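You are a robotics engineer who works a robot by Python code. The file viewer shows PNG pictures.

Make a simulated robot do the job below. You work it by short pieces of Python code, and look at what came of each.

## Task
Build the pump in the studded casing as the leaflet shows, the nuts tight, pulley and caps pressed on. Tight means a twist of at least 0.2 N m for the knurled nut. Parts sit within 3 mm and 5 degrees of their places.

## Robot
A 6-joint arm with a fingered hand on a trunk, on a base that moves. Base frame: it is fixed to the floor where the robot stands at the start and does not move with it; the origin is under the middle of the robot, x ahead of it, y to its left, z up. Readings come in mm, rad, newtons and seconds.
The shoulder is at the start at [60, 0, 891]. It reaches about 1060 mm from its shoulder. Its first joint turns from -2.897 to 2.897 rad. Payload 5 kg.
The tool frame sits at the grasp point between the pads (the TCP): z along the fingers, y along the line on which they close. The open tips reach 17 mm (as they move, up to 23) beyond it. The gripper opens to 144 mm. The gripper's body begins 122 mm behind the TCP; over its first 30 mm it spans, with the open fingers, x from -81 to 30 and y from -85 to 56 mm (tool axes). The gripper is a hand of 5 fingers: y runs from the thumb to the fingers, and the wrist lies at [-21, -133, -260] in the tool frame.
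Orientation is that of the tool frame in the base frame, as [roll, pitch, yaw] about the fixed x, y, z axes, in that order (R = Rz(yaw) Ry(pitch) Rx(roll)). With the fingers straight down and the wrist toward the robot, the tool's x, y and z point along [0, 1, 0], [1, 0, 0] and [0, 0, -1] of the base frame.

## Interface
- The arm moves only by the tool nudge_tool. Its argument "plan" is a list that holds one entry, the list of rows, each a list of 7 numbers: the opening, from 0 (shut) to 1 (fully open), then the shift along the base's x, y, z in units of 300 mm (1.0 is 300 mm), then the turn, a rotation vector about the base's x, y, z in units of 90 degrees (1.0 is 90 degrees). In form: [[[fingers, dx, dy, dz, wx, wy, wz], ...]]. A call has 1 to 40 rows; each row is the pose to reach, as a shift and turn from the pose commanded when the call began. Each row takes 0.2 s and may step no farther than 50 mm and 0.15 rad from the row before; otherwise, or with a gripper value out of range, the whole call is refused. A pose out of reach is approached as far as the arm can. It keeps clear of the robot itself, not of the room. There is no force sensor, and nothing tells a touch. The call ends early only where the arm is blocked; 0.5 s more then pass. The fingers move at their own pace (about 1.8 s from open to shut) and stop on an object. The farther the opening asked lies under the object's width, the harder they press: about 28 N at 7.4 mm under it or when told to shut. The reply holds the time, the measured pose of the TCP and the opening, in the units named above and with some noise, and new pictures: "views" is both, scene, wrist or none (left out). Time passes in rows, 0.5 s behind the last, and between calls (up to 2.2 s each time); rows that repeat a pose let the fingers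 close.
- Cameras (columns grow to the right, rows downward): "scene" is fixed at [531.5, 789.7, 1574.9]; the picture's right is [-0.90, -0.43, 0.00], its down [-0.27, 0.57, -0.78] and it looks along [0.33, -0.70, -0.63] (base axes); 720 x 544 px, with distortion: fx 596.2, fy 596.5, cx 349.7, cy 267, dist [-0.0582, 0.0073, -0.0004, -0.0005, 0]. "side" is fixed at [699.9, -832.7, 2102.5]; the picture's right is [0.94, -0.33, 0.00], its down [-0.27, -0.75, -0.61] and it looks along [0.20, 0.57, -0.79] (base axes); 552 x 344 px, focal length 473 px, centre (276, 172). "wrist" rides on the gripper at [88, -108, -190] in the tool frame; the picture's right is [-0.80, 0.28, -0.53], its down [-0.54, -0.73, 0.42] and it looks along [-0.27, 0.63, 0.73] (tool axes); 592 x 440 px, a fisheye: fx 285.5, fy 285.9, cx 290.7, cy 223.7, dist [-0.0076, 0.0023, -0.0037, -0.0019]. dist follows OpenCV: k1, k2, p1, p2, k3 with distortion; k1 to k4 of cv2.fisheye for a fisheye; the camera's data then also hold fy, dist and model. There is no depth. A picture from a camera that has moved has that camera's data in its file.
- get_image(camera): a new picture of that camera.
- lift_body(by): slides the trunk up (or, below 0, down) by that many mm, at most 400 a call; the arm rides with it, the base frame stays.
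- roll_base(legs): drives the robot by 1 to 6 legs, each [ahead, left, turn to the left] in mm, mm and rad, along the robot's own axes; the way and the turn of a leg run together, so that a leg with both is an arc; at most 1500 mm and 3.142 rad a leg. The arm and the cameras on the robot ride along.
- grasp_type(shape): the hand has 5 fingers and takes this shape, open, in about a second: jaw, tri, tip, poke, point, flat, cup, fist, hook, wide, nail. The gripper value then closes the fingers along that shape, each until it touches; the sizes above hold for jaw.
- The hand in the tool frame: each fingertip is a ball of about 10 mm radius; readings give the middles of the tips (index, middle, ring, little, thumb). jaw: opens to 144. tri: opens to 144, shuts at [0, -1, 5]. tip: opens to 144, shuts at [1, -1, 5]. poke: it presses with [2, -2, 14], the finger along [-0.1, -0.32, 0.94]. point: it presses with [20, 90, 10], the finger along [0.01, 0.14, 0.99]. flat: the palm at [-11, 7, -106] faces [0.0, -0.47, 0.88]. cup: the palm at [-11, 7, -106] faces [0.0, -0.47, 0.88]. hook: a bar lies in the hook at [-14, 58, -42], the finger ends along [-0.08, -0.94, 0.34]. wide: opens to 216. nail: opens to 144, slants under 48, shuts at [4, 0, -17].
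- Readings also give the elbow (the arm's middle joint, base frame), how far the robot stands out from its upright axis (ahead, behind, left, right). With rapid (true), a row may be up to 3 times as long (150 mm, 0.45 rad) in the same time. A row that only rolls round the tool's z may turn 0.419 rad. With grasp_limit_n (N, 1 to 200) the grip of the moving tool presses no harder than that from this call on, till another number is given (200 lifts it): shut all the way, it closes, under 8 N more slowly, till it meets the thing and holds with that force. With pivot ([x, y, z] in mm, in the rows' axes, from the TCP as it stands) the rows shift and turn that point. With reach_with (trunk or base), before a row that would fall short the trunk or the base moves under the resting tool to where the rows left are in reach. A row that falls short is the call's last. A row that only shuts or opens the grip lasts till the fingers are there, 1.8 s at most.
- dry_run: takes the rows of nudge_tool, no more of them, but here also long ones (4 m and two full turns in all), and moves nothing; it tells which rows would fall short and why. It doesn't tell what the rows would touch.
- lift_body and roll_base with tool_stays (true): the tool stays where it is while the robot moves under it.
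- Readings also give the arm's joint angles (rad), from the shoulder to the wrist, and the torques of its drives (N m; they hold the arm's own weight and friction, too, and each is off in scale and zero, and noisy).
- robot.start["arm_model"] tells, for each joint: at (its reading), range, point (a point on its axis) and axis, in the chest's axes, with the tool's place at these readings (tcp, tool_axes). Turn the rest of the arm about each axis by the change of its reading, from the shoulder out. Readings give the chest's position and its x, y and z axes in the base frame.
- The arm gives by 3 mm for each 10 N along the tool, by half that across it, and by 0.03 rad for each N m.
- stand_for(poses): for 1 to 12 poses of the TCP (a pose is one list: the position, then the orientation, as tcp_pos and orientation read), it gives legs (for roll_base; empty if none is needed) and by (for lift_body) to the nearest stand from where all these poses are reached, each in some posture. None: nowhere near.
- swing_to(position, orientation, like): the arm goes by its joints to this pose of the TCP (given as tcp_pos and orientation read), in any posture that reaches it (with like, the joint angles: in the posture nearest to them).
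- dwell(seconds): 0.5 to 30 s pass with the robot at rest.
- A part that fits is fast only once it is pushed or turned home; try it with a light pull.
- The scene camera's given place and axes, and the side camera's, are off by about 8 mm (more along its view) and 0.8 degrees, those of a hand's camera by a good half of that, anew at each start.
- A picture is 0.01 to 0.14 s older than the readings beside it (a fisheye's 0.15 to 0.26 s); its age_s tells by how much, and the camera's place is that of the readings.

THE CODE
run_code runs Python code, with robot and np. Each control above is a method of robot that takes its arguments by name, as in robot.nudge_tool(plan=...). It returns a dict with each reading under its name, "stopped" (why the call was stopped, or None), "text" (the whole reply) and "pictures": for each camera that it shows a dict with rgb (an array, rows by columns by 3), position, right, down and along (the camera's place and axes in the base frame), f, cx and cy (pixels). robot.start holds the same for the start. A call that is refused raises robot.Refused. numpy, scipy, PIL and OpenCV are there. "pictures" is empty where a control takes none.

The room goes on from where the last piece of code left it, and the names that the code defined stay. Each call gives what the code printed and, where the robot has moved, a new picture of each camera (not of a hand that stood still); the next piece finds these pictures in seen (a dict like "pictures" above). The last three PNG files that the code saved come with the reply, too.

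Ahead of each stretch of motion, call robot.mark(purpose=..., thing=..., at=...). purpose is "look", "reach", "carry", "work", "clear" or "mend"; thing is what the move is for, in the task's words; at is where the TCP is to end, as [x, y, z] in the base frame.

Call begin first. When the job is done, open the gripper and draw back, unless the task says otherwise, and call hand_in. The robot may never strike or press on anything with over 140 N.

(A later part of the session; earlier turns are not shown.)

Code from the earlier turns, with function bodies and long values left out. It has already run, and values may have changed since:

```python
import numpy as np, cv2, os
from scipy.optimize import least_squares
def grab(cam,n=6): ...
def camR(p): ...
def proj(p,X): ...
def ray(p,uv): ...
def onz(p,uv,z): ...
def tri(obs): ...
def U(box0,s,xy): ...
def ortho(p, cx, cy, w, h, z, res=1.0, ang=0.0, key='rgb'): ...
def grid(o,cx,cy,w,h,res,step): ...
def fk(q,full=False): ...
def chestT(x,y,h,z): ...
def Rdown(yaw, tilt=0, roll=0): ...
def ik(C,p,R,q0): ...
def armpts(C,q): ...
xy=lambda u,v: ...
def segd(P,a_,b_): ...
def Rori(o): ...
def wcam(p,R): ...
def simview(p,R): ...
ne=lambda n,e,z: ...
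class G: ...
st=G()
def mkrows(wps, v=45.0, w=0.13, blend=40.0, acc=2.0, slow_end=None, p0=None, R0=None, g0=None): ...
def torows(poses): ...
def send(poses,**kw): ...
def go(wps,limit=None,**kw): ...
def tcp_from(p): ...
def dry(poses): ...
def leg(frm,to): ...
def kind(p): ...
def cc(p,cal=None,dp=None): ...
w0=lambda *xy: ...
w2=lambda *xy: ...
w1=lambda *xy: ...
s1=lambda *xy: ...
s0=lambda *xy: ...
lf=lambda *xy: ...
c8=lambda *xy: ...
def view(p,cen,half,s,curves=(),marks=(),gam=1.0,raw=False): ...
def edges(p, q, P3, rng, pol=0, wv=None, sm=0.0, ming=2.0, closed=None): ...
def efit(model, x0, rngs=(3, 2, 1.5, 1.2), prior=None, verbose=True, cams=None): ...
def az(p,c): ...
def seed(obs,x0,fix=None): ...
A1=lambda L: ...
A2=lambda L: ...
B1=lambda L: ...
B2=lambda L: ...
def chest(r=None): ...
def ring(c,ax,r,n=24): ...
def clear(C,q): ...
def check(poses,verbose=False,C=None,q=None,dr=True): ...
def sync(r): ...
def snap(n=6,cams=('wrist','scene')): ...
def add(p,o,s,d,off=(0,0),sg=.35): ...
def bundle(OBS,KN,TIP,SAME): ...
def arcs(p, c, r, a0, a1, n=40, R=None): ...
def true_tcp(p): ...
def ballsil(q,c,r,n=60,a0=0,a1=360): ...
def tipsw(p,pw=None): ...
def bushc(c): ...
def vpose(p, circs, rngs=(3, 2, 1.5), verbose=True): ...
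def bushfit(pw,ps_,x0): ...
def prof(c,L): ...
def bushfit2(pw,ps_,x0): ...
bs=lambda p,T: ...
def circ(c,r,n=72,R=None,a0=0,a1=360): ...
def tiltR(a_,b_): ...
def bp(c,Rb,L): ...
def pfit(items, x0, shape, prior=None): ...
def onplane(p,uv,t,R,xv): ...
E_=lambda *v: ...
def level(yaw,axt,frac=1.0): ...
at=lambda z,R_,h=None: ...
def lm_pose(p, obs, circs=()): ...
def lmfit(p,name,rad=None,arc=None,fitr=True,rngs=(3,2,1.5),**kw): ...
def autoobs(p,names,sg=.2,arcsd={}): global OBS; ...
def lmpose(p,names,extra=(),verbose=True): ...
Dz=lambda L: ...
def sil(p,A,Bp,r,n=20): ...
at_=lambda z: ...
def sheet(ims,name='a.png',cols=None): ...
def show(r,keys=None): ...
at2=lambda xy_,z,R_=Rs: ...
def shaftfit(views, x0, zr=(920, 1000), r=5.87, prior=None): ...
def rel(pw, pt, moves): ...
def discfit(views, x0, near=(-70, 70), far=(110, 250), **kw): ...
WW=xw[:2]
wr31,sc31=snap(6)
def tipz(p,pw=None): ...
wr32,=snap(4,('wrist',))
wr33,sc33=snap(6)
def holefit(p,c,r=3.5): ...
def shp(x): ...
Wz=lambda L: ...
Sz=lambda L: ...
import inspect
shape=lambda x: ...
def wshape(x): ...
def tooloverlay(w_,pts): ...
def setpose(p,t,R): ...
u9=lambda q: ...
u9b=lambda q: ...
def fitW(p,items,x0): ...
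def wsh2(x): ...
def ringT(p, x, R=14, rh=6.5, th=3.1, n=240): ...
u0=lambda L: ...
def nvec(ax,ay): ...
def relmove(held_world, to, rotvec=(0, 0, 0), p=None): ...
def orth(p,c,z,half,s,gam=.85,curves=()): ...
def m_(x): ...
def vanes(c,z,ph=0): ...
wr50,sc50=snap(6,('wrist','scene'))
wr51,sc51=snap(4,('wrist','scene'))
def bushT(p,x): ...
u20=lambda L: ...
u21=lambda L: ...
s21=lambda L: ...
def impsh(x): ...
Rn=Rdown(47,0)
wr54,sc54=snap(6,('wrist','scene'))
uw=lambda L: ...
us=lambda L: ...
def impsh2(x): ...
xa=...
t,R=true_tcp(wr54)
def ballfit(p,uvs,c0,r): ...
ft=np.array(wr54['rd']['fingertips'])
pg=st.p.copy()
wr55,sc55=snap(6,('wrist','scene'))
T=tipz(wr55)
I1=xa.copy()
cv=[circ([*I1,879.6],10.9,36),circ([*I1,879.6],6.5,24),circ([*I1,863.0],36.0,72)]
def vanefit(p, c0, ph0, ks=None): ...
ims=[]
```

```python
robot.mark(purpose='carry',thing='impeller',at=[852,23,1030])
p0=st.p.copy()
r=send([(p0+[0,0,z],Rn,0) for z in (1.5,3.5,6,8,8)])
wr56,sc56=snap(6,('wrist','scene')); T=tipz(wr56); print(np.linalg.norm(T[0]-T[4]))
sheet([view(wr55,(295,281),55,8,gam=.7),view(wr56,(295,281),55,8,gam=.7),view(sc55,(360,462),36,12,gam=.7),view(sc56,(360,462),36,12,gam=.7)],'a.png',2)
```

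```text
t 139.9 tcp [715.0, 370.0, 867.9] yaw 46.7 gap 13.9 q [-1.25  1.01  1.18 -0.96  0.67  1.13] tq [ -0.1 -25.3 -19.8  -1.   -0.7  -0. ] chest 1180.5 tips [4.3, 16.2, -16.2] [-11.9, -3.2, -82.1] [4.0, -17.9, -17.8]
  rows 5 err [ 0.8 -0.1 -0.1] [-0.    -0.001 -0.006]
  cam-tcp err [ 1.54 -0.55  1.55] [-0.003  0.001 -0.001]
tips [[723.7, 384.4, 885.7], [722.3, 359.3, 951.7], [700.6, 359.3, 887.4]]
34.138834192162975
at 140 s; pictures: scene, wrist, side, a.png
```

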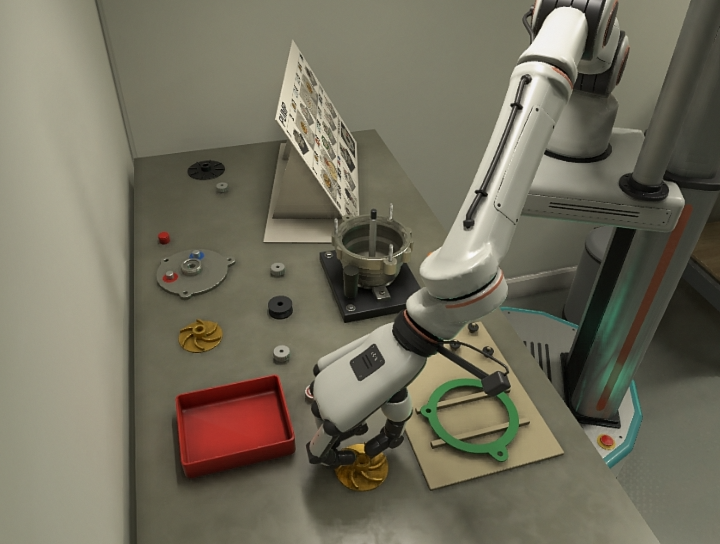

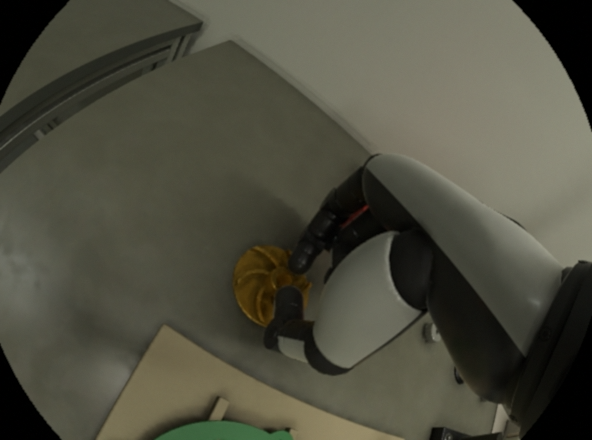

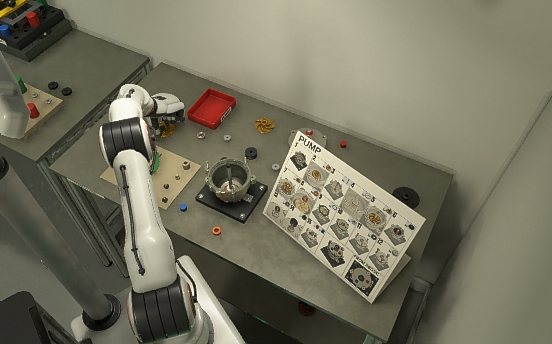

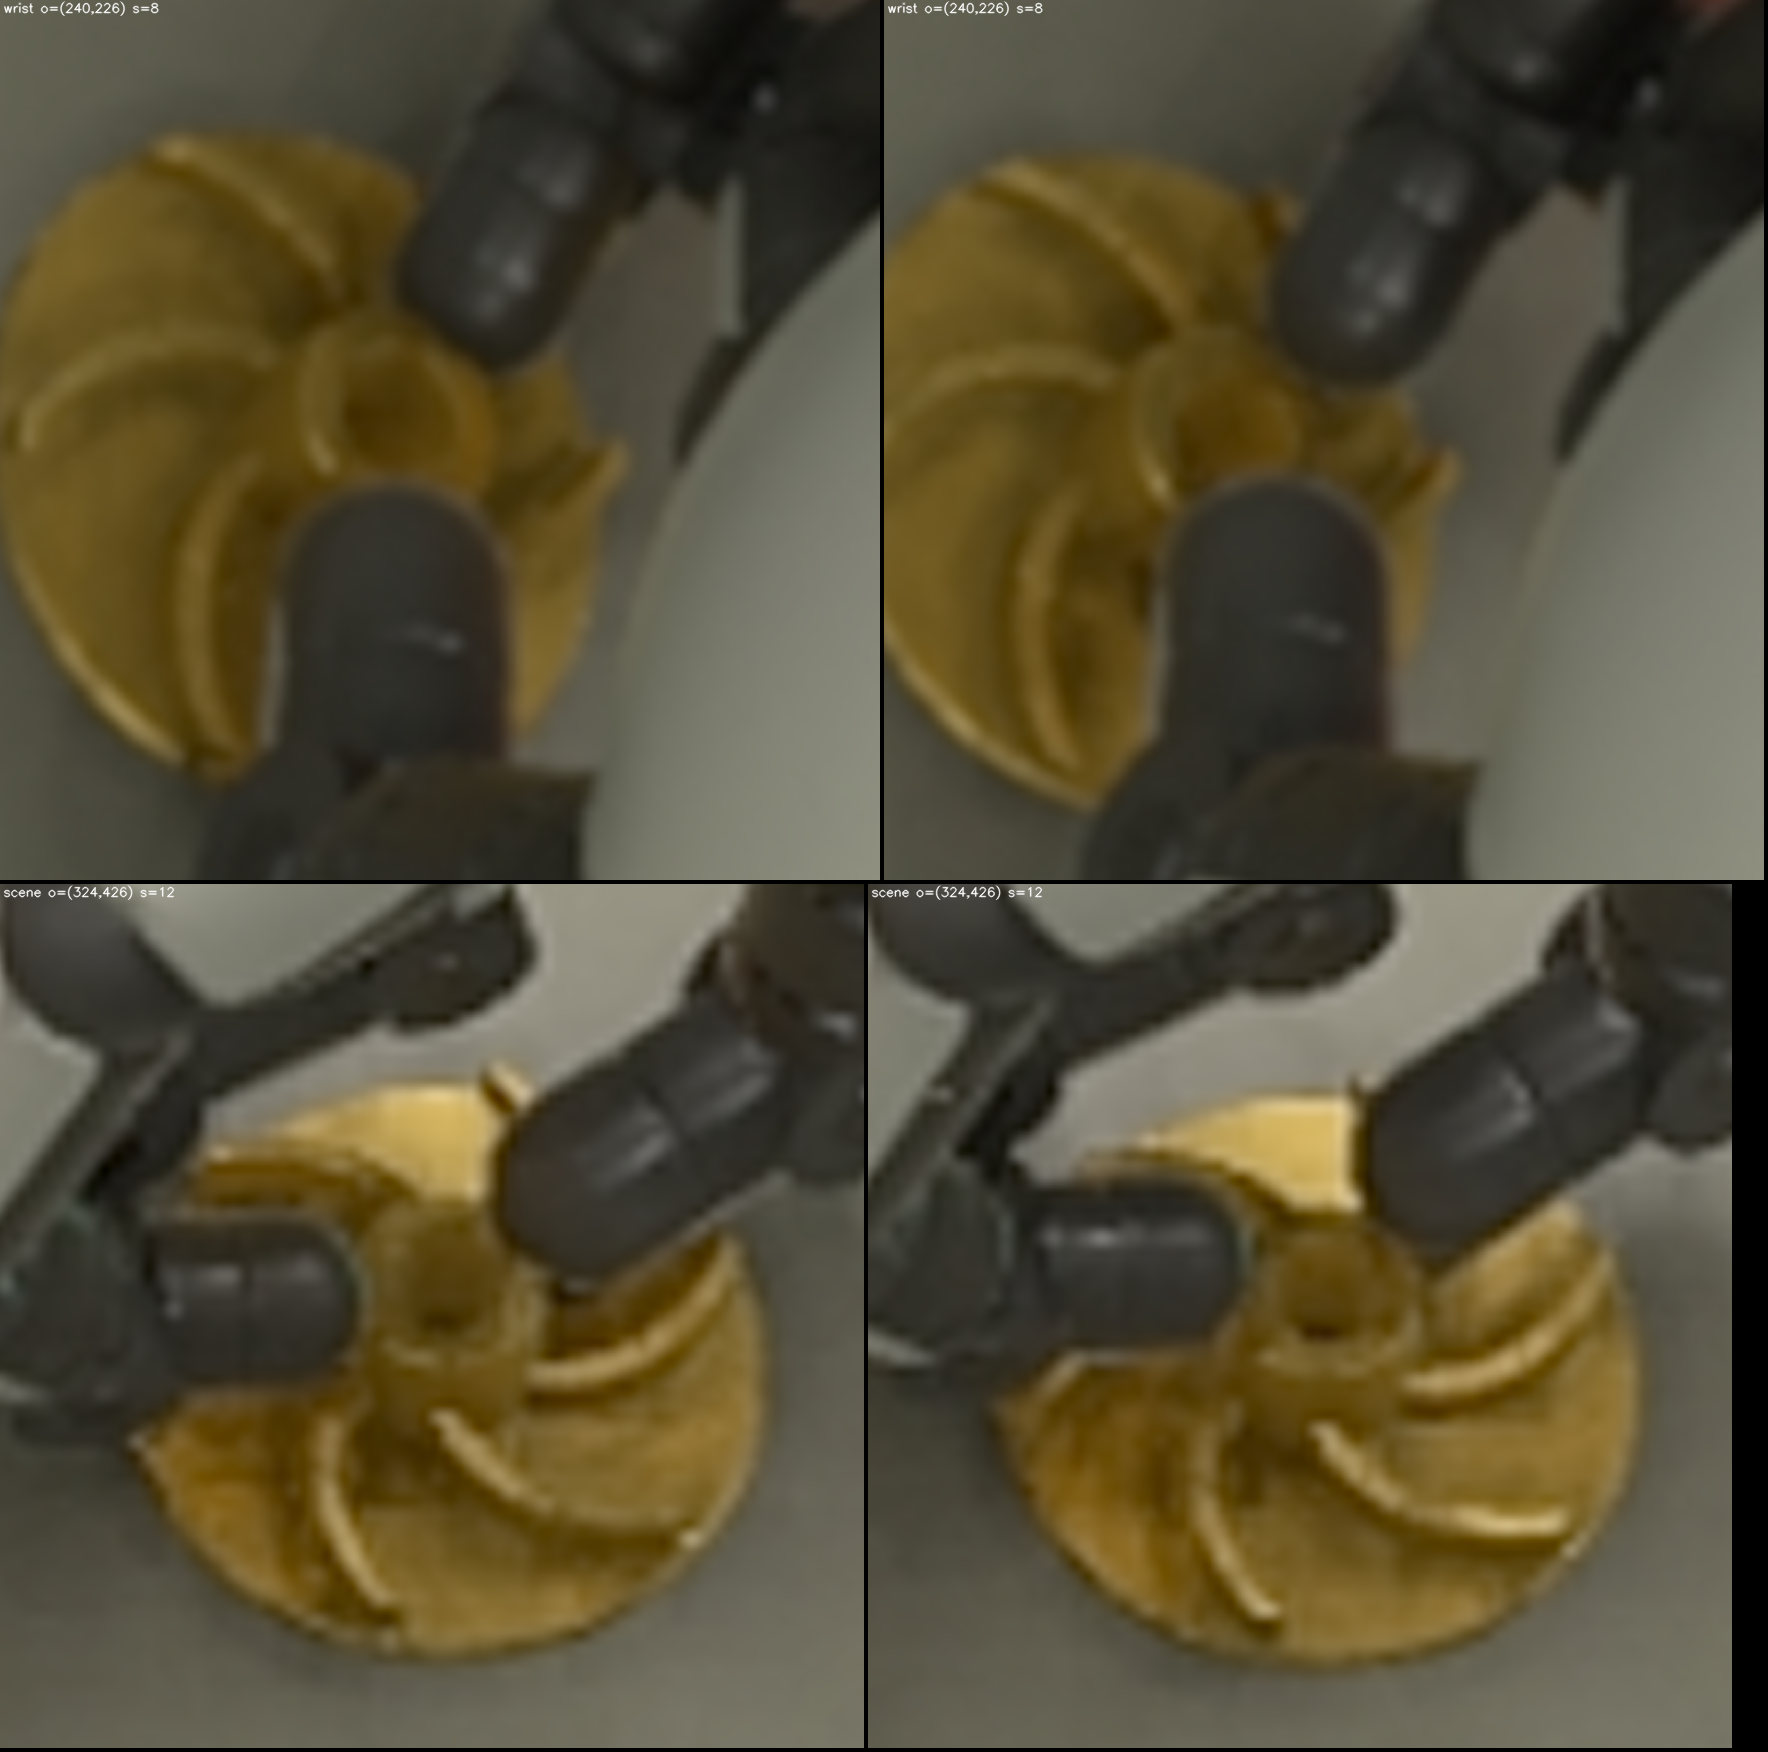

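```python
for r_ in st.log:
    ft=np.array(r_['fingertips']); R_=Rori(r_['orientation']); W=ft@R_.T+np.array(r_['tcp_pos'])
    if 25<r_['time']<100: print(r_['time'],r_.get('shape'),np.round(r_['tcp_pos'],1),'gap',r_['finger_gap'],'i',ft[0],'t',ft[4],'d',np.linalg.norm(ft[0]-ft[4]).round(1),'zi,zt',W[0,2].round(1),W[4,2].round(1),'tq',np.array(r_['joint torques'])[[1,3,4,5]].round(1))
ims=[]
for w_ in (wr31,wr32,wr33):
    T=tipsw(w_); ims.append(view(w_,[*WW,879],32,9,[circ([*WW,878.2],14)],marks=[T[4],T[0],T[1]],gam=.7))
sheet(ims,'a.png',3)
```

```text
25.4 tri [1198.3    5.5  924.9] gap 22.3 i [11.5 21.2  6. ] t [  0.1 -22.9   3.9] d 45.6 zi,zt 919.0 920.9 tq [-25.  -19.2  -2.1  -0.2]
26.3 nail [1198.2    5.7  924.9] gap 134.7 i [ 0.6 76.3  5. ] t [ -0.1 -80.7   2.2] d 157.0 zi,zt 920.4 922.2 tq [-25.6 -19.2  -1.9  -0.3]
29.3 nail [1198.2    5.7  924.8] gap 35.3 i [  2.8  27.3 -15.1] t [  2.9 -29.2 -18.1] d 56.6 zi,zt 940.0 942.8 tq [-26.2 -18.6  -1.9  -0.2]
31.4 nail [1195.9    2.9  862.8] gap 28.3 i [  3.1  24.9 -15.3] t [  3.1 -25.7 -18.8] d 50.7 zi,zt 878.2 881.5 tq [-25.6 -17.9  -1.7  -0.2]
32.2 nail [1197.8    1.3  861.7] gap 28.6 i [  2.4  23.9 -16. ] t [  3.1 -25.7 -18.8] d 49.7 zi,zt 877.9 880.3 tq [-23.8 -16.9  -1.2  -0.3]
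33.5 nail [1197.8    1.5  859.9] gap 20.3 i [  3.8  18.9 -17. ] t [  2.6 -21.1 -18.2] d 40.0 zi,zt 877.0 878.0 tq [-24.4 -17.4  -1.1   0. ]
34.8 nail [1199.     3.1  871.9] gap 14.7 i [  4.5  16.3 -16.8] t [  2.6 -17.4 -18.3] d 33.8 zi,zt 888.8 890.1 tq [-25.7 -18.5  -1.9   0. ]
36.3 nail [1199.     2.8  872.3] gap 0.1 i [  6.2   6.7 -15.8] t [  3.5 -10.1 -17.8] d 17.1 zi,zt 888.1 890.1 tq [-25.  -18.   -1.6  -0.1]
37.6 nail [1199.     2.   873.7] gap 27.4 i [  2.7  24.6 -15.9] t [  2.3 -24.9 -17. ] d 49.5 zi,zt 889.7 890.6 tq [-25.5 -18.2  -1.9  -0.1]
39.1 nail [1195.8    7.5  862.8] gap 27.9 i [  2.7  24.6 -15.9] t [  2.3 -24.9 -17. ] d 49.5 zi,zt 878.8 879.7 tq [-25.3 -17.9  -1.8  -0.1]
40.8 nail [1196.     7.3  862.6] gap 17.3 i [  3.5  18.1 -16.7] t [  3.3 -19.5 -18.8] d 37.7 zi,zt 879.4 881.3 tq [-24.7 -16.8  -1.4  -0.1]
41.6 nail [1197.6    8.3  865. ] gap 16.8 i [  3.5  18.1 -16.7] t [  3.3 -19.5 -18.8] d 37.7 zi,zt 881.7 883.7 tq [-26.7 -19.1  -2.1  -0.1]
42.6 nail [1195.7    6.5  873.6] gap 17.1 i [  3.5  18.1 -16.7] t [  3.3 -19.5 -18.8] d 37.7 zi,zt 890.3 892.3 tq [-26.4 -19.   -2.   -0.1]
47.5 nail [ 851.5   20.5 1025.4] gap 15.8 i [  5.2  16.5 -16.4] t [  3.3 -19.5 -18.8] d 36.1 zi,zt 1041.7 1044.3 tq [-14.1 -18.4  -1.2  -0.4]
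49.9 nail [853.5  20.7 955.4] gap 14.7 i [  3.2  16.8 -15.8] t [  4.1 -19.6 -16.8] d 36.4 zi,zt 969.3 974.7 tq [-14.8 -16.3  -1.2  -0.1]
52.2 nail [849.9  21.7 955.4] gap 24.9 i [  3.1  22.1 -16.4] t [  4.3 -25.4 -16.8] d 47.5 zi,zt 968.6 976.1 tq [-14.8 -15.6  -1.2   0.4]
53.9 nail [ 836.4   44.7 1052.9] gap 24.6 i [  2.5  23.4 -15. ] t [  2.6 -23.2 -16.4] d 46.6 zi,zt 1068.0 1069.2 tq [-13.9 -18.7  -1.6  -0.2]
54.8 tri [ 837.2   44.6 1051.9] gap 134.9 i [11.5 80.   5.6] t [  1.3 -80.8   4.3] d 161.1 zi,zt 1046.3 1047.6 tq [-14.2 -18.6  -1.6  -0.2]
57.1 tri [ 742.3  177.4 1031.1] gap 36.8 i [12.1 24.3  5.2] t [  0.1 -32.1   4.3] d 57.7 zi,zt 1026.8 1025.6 tq [-18.8 -18.8  -1.8  -0.3]
60.6 tri [737.3 176.1 984.7] gap 1.2 i [13.3  8.7  5.9] t [ -0.4 -12.2   3.5] d 25.1 zi,zt 979.1 980.7 tq [-19.  -18.1  -1.7  -0.1]
61.9 tri [737.1 178.  996.9] gap 0.0 i [13.3  8.7  5.9] t [ -0.3 -12.5   4.1] d 25.3 zi,zt 991.4 992.3 tq [-19.  -18.7  -1.7   0. ]
65.6 tri [ 854.9   30.5 1035.1] gap 0.0 i [13.8  7.3  6.2] t [  0.2 -10.6   3.7] d 22.6 zi,zt 1029.2 1031.0 tq [-13.5 -19.5  -1.5  -0.3]
68.3 tri [ 848.9   18.4 1012.3] gap 0.0 i [13.8  7.3  6.2] t [  0.2 -10.6   3.7] d 22.6 zi,zt 1007.5 1007.7 tq [-12.8 -17.7  -1.2   0.2]
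70.0 tri [851.3  21.3 998.6] gap 0.0 i [13.8  7.3  6.2] t [  0.2 -10.6   3.7] d 22.6 zi,zt 993.8 994.0 tq [-12.1 -16.5  -1.1   0.2]
72.8 tri [ 850.7   21.2 1050.3] gap 37.3 i [14.  29.   6.1] t [ -1.4 -30.7   4.9] d 61.7 zi,zt 1047.4 1042.8 tq [-11.4 -18.6  -1.3  -0.2]
76.1 tri [701.3 146.7 884.4] gap 29.5 i [11.8 24.3  6.1] t [  0.1 -26.9   4. ] d 52.6 zi,zt 879.1 879.5 tq [-17.2 -11.2  -1.1   0.4]
77.8 tri [700.4 145.3 884.6] gap 19.1 i [12.3 20.5  5.5] t [ -0.3 -21.1   4.4] d 43.5 zi,zt 879.9 879.4 tq [-18.1 -13.2  -1.    0.4]
79.1 tri [701.6 144.7 896.2] gap 15.8 i [12.7 15.8  4.6] t [  0.  -16.1   2.7] d 34.4 zi,zt 892.3 892.8 tq [-20.6 -14.3  -1.7   0.6]
94.3 tri [701.5 145.3 884.6] gap 26.5 i [12.7 23.9  6.7] t [ -0.1 -25.2   3.7] d 50.8 zi,zt 877.4 881.4 tq [-19.5 -13.5  -1.1   0.2]
96.8 tri [714.9 145.1 896.3] gap 29.7 i [12.9 23.9  5.9] t [  0.6 -26.5   4.1] d 51.9 zi,zt 889.9 892.7 tq [-20.4 -14.9  -1.5   0.3]
98.7 tri [701.9 149.1 922.2] gap 26.3 i [12.9 23.9  5.9] t [ -0.3 -24.7   4.8] d 50.4 zi,zt 916.2 917.4 tq [-19.7 -15.6  -1.4   0.3]
99.6 tip [702.  149.  922.1] gap 136.0 i [ 0.7 81.1  3.5] t [ -0.4 -81.2   2.8] d 162.3 zi,zt 918.5 919.4 tq [-19.4 -15.5  -1.5   0.4]
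at 140 s; pictures: a.png
```

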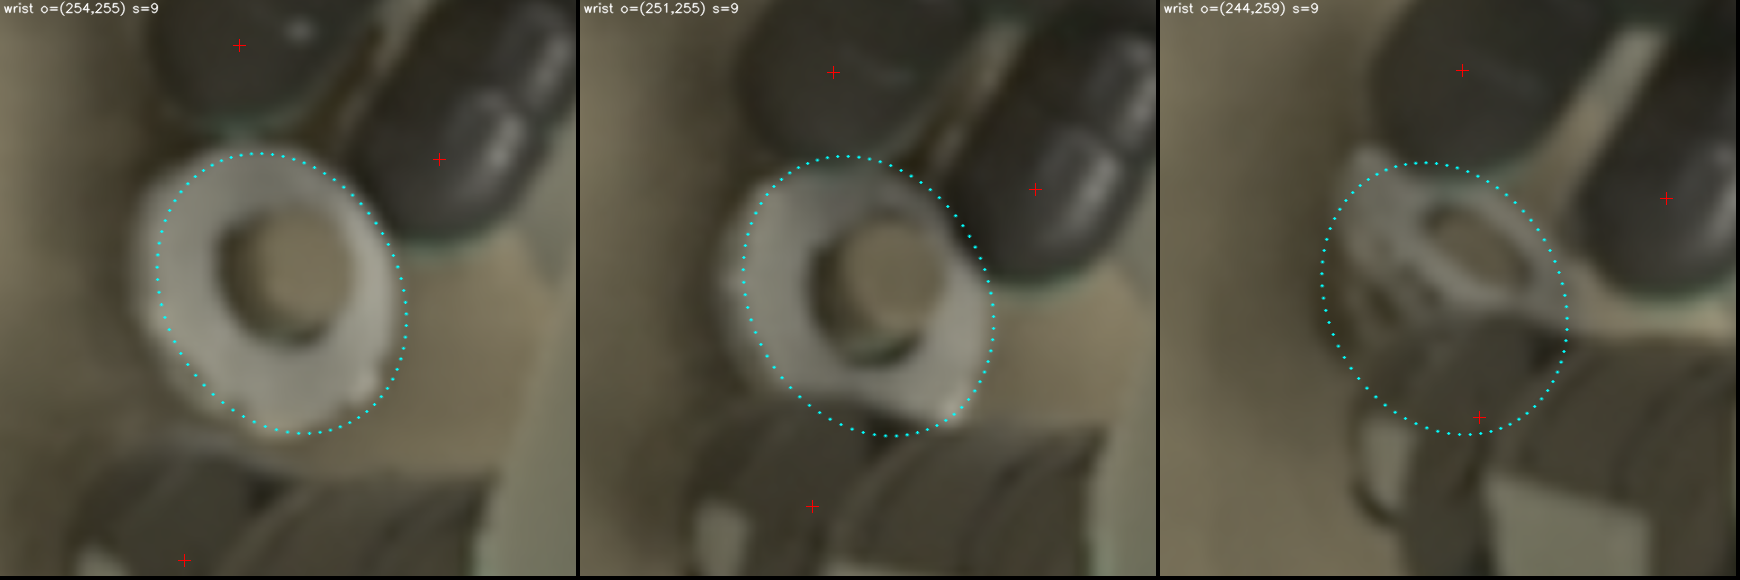

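```python
uw=lambda L:[U((240,226),8,(q[0]-884,q[1])) for q in L]
xa=pfit([(wr56,0,uw([(1100,155),(1200,172),(930,222),(1432,560),(1415,650)])),(wr56,2,uw([(900,655),(1000,765),(1080,802)])),(wr56,1,uw([(1178,430),(1300,425),(1230,368)])),(wr56,3,uw([(1133,430),(1160,495),(1160,350)]))],[708,376],impsh2)
t,R=true_tcp(wr56); hb_=R.T@(np.r_[xa,879.6]-t); print('hub in tool',hb_)
robot.mark(purpose='mend',thing='impeller',at=[710,374,866])
d=R@np.array([hb_[0]-3.8,hb_[1]+.5,0]); d[2]=0
p0=st.p.copy(); pg=p0+d+[0,0,-1.8]
r=send([(p0,Rn,28),(p0+.3*d,Rn,28),(p0+.7*d+[0,0,-1],Rn,28),(pg,Rn,28),(pg,Rn,28)])
wr57,sc57=snap(6,('wrist','scene')); T=tipz(wr57)
I1=xa.copy(); cv=[circ([*I1,879.6],10.9,36),circ([*I1,879.6],6.5,24),circ([*I1,863.0],36.0,72)]
sheet([view(wr57,[*I1,879],50,9,cv,marks=[T[0],T[4]],gam=.7),view(sc57,[*I1,878],36,12,cv,marks=[T[0],T[4]],gam=.7)],'a.png',2)
```

```text
pfit [708.51 375.47] res [-0.   0.6 -1.   0.   0.4 -0.7  0.3  0.1  0.4  1.5  0.4  1.   0.8  0.3]
hub in tool [  9.303  -0.624 -10.058]
t 142.0 tcp [711.5, 373.5, 864.8] yaw 46.7 gap 28.7 q [-1.26  1.02  1.16 -0.96  0.68  1.12] tq [ -0.1 -26.2 -20.   -1.2  -0.7   0. ] chest 1180.5 tips [2.8, 24.4, -16.7] [-11.7, -5.5, -68.7] [2.8, -26.4, -18.6]
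  rows 5 err [ 1.4 -0.3 -1.4] [-0.    -0.001 -0.006]
  cam-tcp err [0.1  1.9  1.56] [ 0.     0.001 -0.001]
tips [[724.8, 395.4, 884.5], [715.0, 363.6, 936.5], [690.1, 358.3, 886.4]]
at 142 s; pictures: scene, wrist, side, a.png
```

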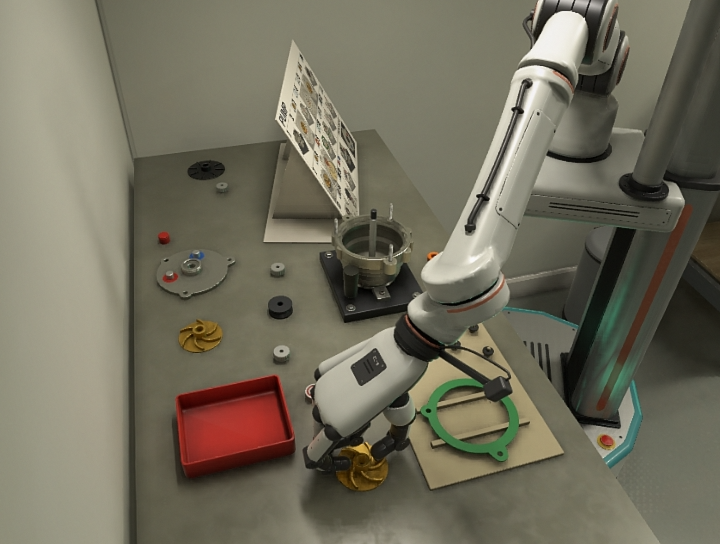

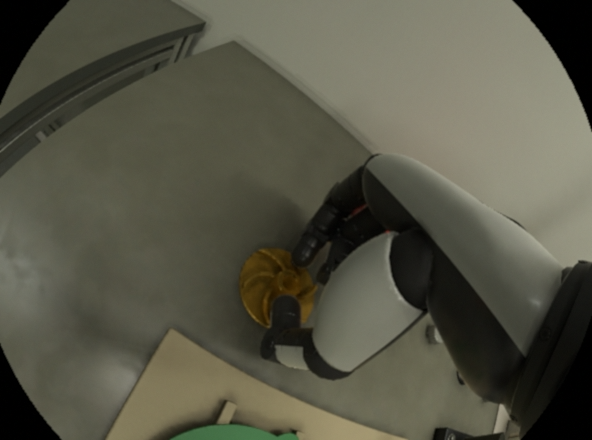

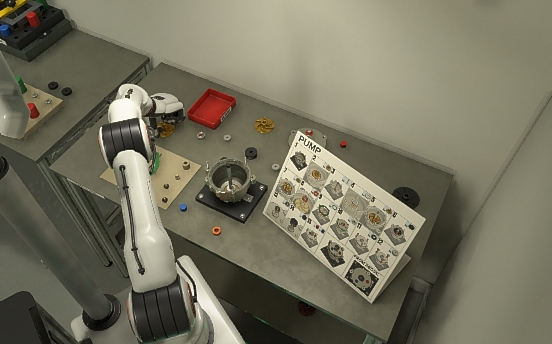

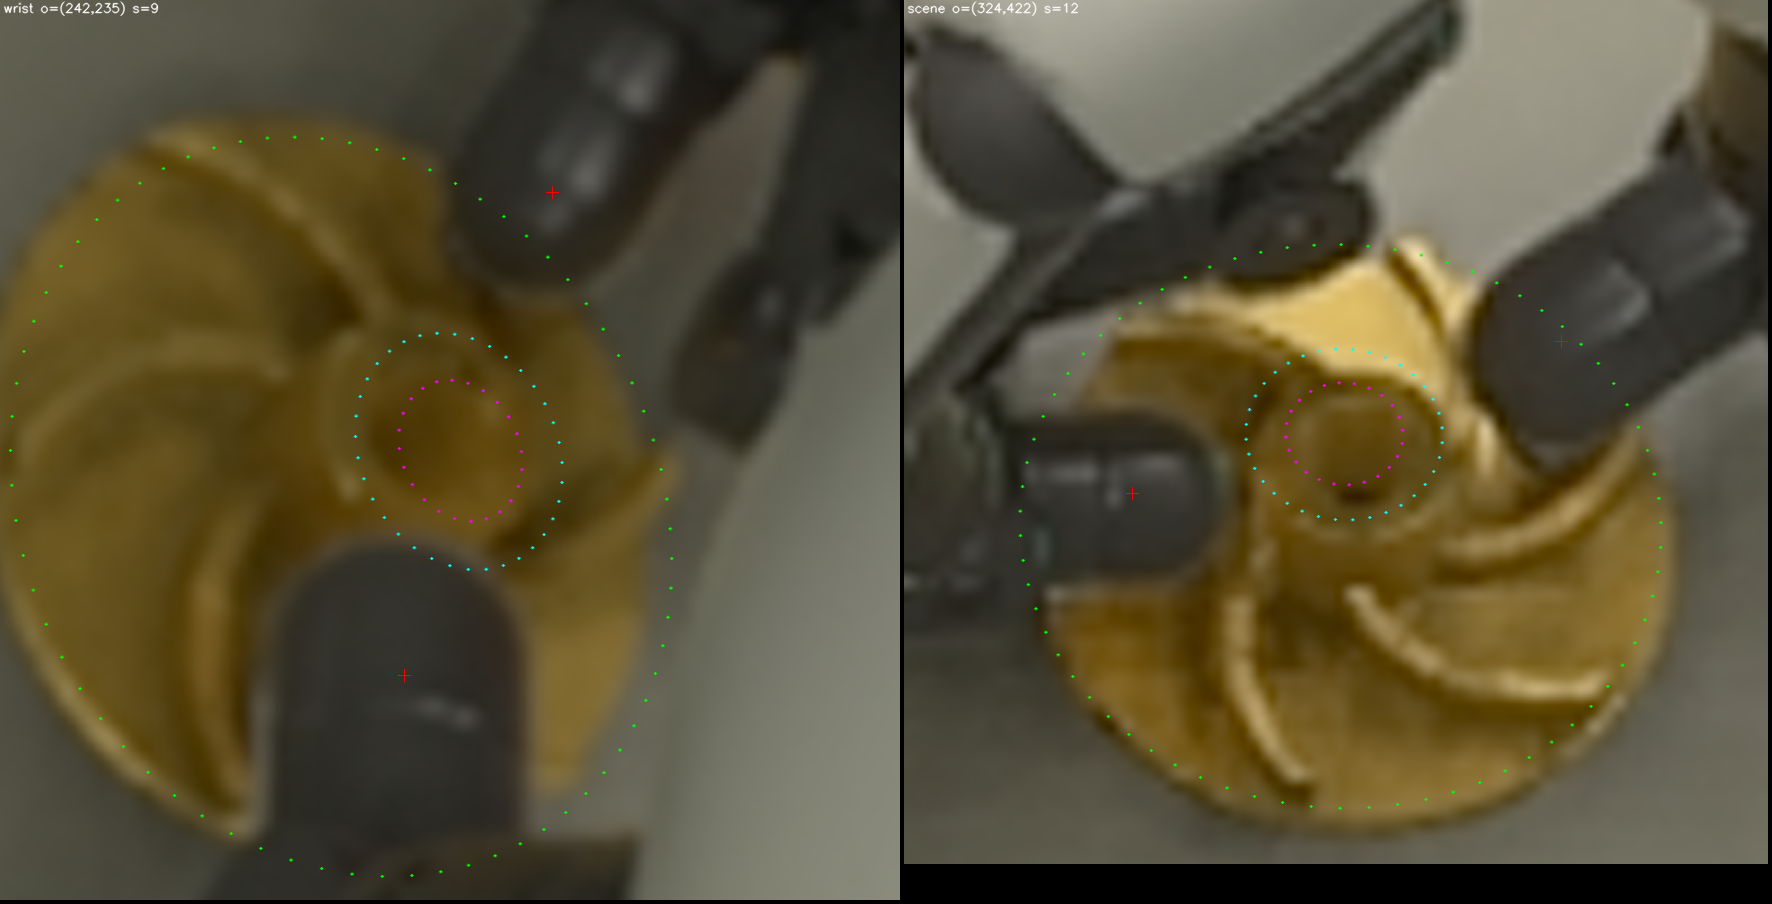

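```python
uw=lambda L:[U((242,235),9,q) for q in L]; us=lambda L:[U((324,422),12,(q[0]-904,q[1])) for q in L]
itw=[(wr57,0,uw([(290,115),(400,138),(645,600),(620,710),(575,785),(60,215)])),(wr57,2,uw([(15,620),(100,750),(200,825)])),(wr57,3,uw([(328,420),(345,495),(350,340),(540,450)]))]
its=[(sc57,2,us([(1674,540),(1630,700),(1500,800),(1350,832),(1180,780),(1060,660)])),(sc57,3,us([(1350,370),(1255,450),(1448,450),(1350,540)]))]
xs_=pfit(its,I1,impsh2)
for dz in (-.5,.4,1.3):
    setpose(wr57,st.p+[.4,-.3,dz],st.R)
    xa=pfit(itw,I1,impsh2); t,R=true_tcp(wr57); print(dz,'hub in tool',(R.T@(np.r_[xa,879.6]-t)).round(2),' by scene',(R.T@(np.r_[xs_,879.6]-t)).round(2))
T=tipsw(wr57)
setpose(wr57,st.p+[.4,-.3,.4],st.R); T=tipsw(wr57)
cv=[circ([*xs_,879.6],10.9,36),circ([*xs_,863.0],36.0,72),circ(T[4],9.6,24,camR(cc(sc57)).T), circ(T[0],8.5,24,camR(cc(sc57)).T)]
sheet([view(wr57,[*I1,879],40,11,cv[:2],marks=[T[0],T[4]],gam=.6),view(sc57,[*I1,878],30,14,cv,marks=[T[0],T[4]],gam=.6)],'a.png',2)
```

```text
pfit [706.45 376.77] res [ 0.2  0.2 -0.3 -0.1 -0.5 -0.1 -0.5  0.2 -0.5  0.3]
pfit [705.55 375.2 ] res [ 0.2  0.8 -0.6  0.4  1.  -0.5 -0.3  0.  -0.1  0.2  1.   0.4 -0.1]
-0.5 hub in tool [  4.79  -2.08 -13.9 ]  by scene [  5.2   -0.32 -13.9 ]
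pfit [706.09 375.24] res [ 0.4  1.  -0.4  0.5  1.2 -0.3 -0.2  0.1  0.   0.1  0.9  0.5  0.1]
0.4 hub in tool [  4.42  -1.68 -13.  ]  by scene [  5.2   -0.32 -13.  ]
pfit [706.62 375.27] res [ 0.6  1.2 -0.2  0.7  1.4 -0.1 -0.1  0.2  0.1  0.1  0.8  0.5  0.2]
1.3 hub in tool [  4.05  -1.3  -12.1 ]  by scene [  5.2   -0.32 -12.1 ]
at 142 s; pictures: a.png
```

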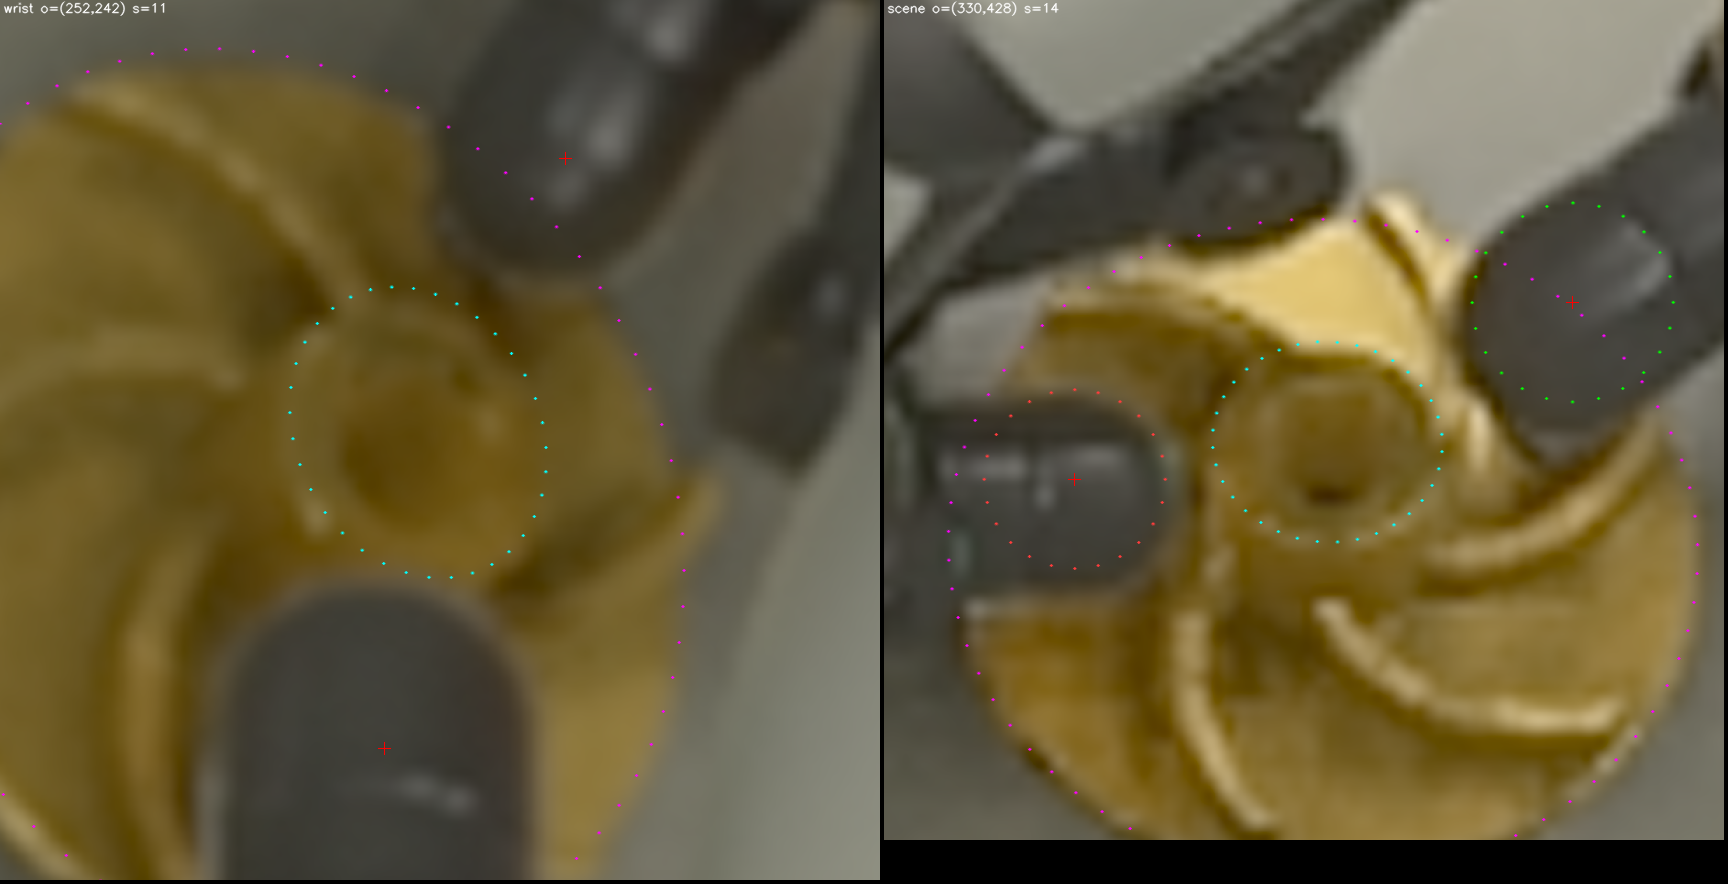

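```python
d=R@np.array([1.2,-.7,0]); d[2]=1.8
pg=st.p+d
r=send([(pg,Rn,27),(pg,Rn,22),(pg,Rn,0),(pg,Rn,0),(pg,Rn,0),(pg,Rn,0),(pg,Rn,0)],grasp_limit_n=20)
wr58,sc58=snap(6,('wrist','scene')); setpose(wr58,st.p+[.4,-.3,.6],st.R); T=tipz(wr58); print(np.linalg.norm(T[0]-T[4]))
I1=xs_.copy(); cv=[circ([*I1,879.6],10.9,36),circ([*I1,863.0],36.0,72)]
sheet([view(wr58,[*I1,879],50,9,cv,marks=[T[0],T[4]],gam=.7),view(sc58,[*I1,878],36,12,cv,marks=[T[0],T[4]],gam=.7)],'a.png',2)
```

```text
t 144.7 tcp [709.3, 374.1, 867.9] yaw 46.7 gap 13.3 q [-1.26  1.02  1.16 -0.96  0.68  1.12] tq [ -1.3 -24.9 -18.9  -0.9  -0.7  -0. ] chest 1180.5 tips [4.0, 16.7, -16.0] [-12.4, -4.9, -76.6] [3.3, -18.4, -17.9]
  rows 7 err [ 0.6  0.  -0.1] [-0.    -0.001 -0.006]
  cam-tcp err [ 1.41 -0.46  1.33] [-0.001  0.001 -0.001]
tips [[717.6, 388.7, 884.6], [714.8, 361.7, 945.2], [694.2, 362.6, 886.5]]
35.15835604802931
at 145 s; pictures: scene, wrist, side, a.png
```

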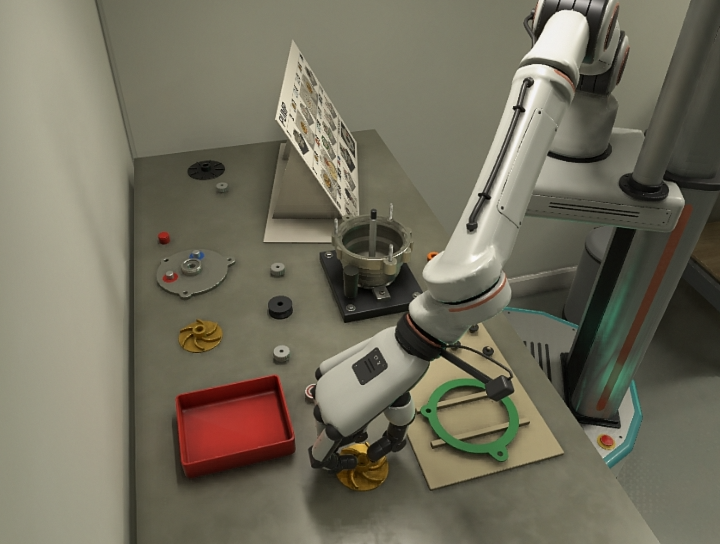

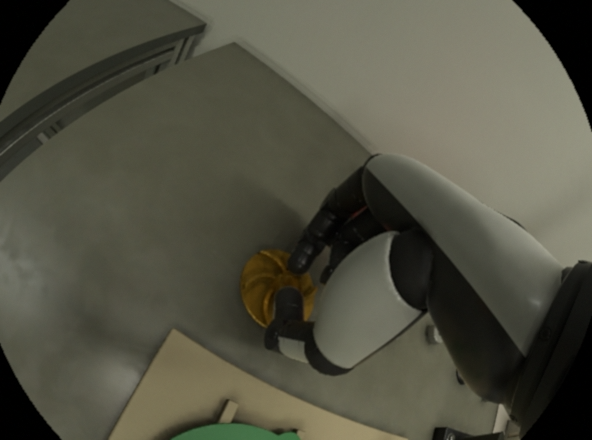

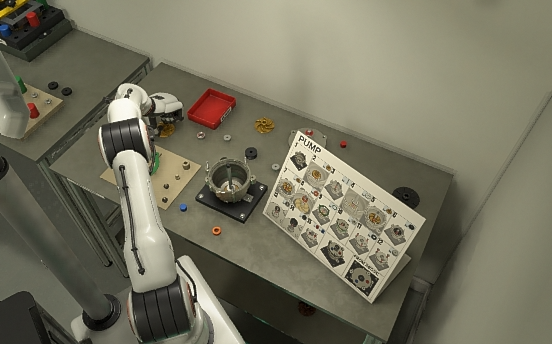

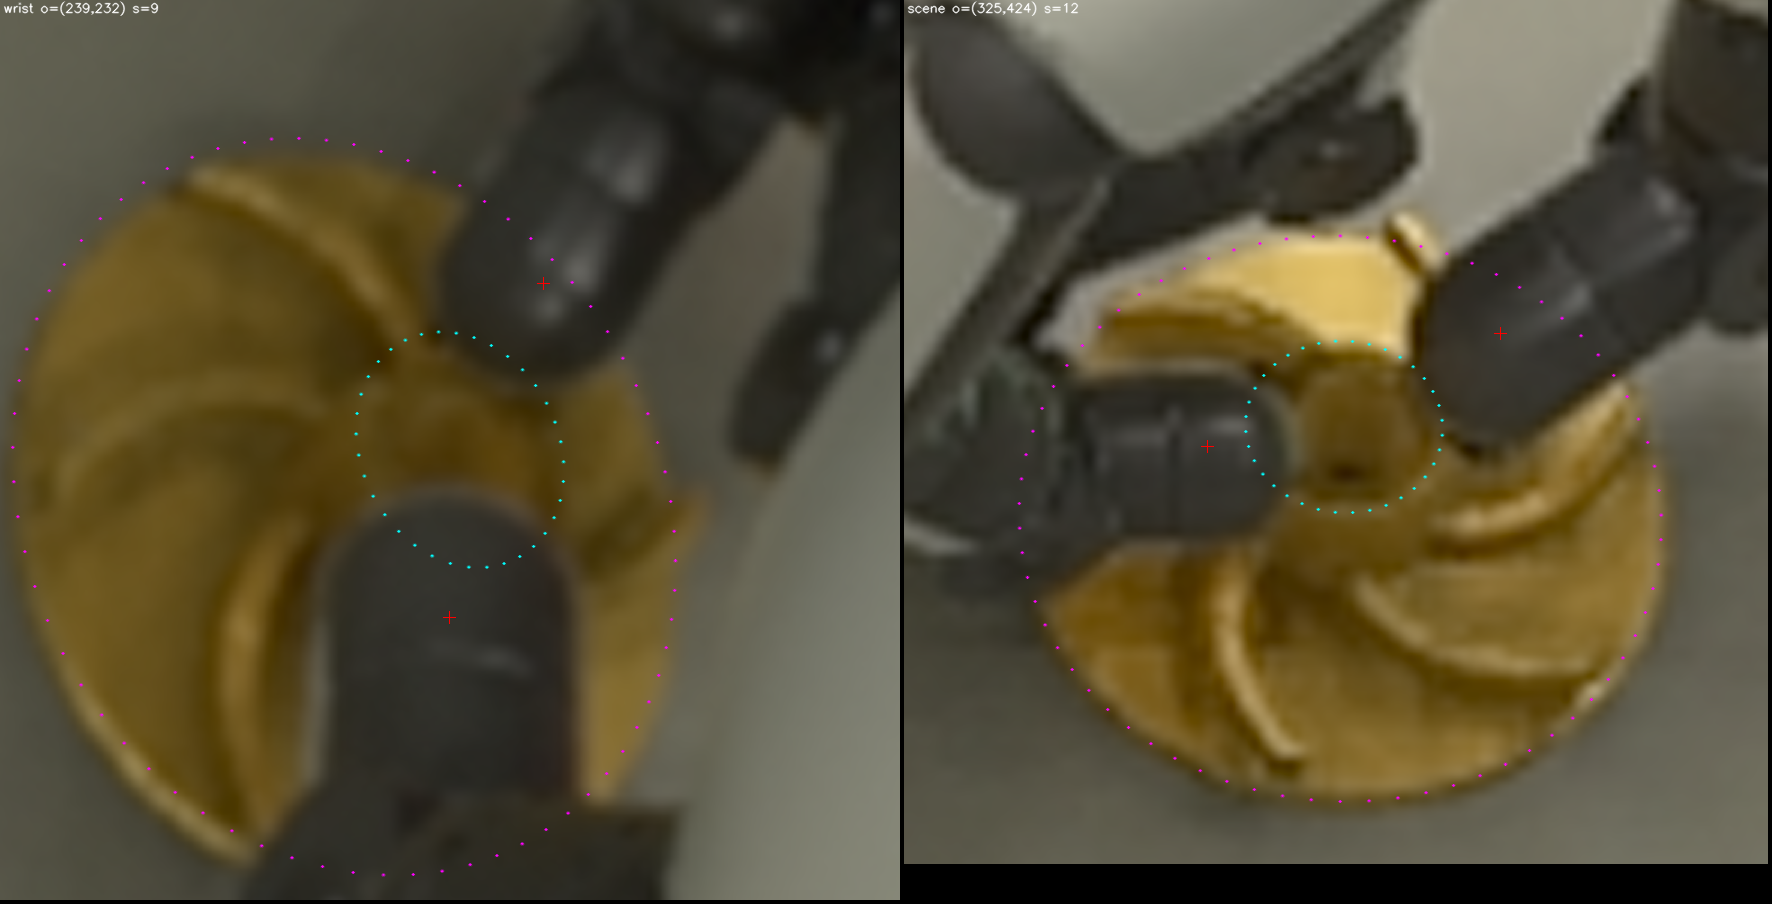

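```python
robot.mark(purpose='carry',thing='impeller',at=[852,23,1030])
p0=st.p.copy()
r=send([(p0+[0,0,z],Rn,0) for z in (1.5,4,7,9,9)])
wr59,sc59=snap(6,('wrist','scene')); T=tipz(wr59); print(np.linalg.norm(T[0]-T[4]))
sheet([view(wr58,(292,283),55,8,gam=.7),view(wr59,(292,283),55,8,gam=.7),view(sc58,(360,462),36,12,gam=.7),view(sc59,(360,462),36,12,gam=.7)],'a.png',2)
```

```text
t 146.0 tcp [708.6, 375.0, 877.1] yaw 46.7 gap 11.4 q [-1.26  1.    1.17 -0.95  0.69  1.1 ] tq [ -0.  -26.6 -21.3  -1.1  -0.7  -0. ] chest 1180.5 tips [4.6, 16.5, -15.3] [-12.5, -4.4, -83.5] [3.7, -17.5, -16.9]
  rows 5 err [-0.1  0.9  0.1] [-0.    -0.001 -0.006]
  cam-tcp err [ 0.1  -0.63  1.  ] [ 0.    -0.001 -0.001]
tips [[716.7, 388.6, 893.3], [714.8, 361.7, 961.5], [694.1, 363.2, 894.9]]
34.049522757301645
at 146 s; pictures: scene, wrist, side, a.png
```

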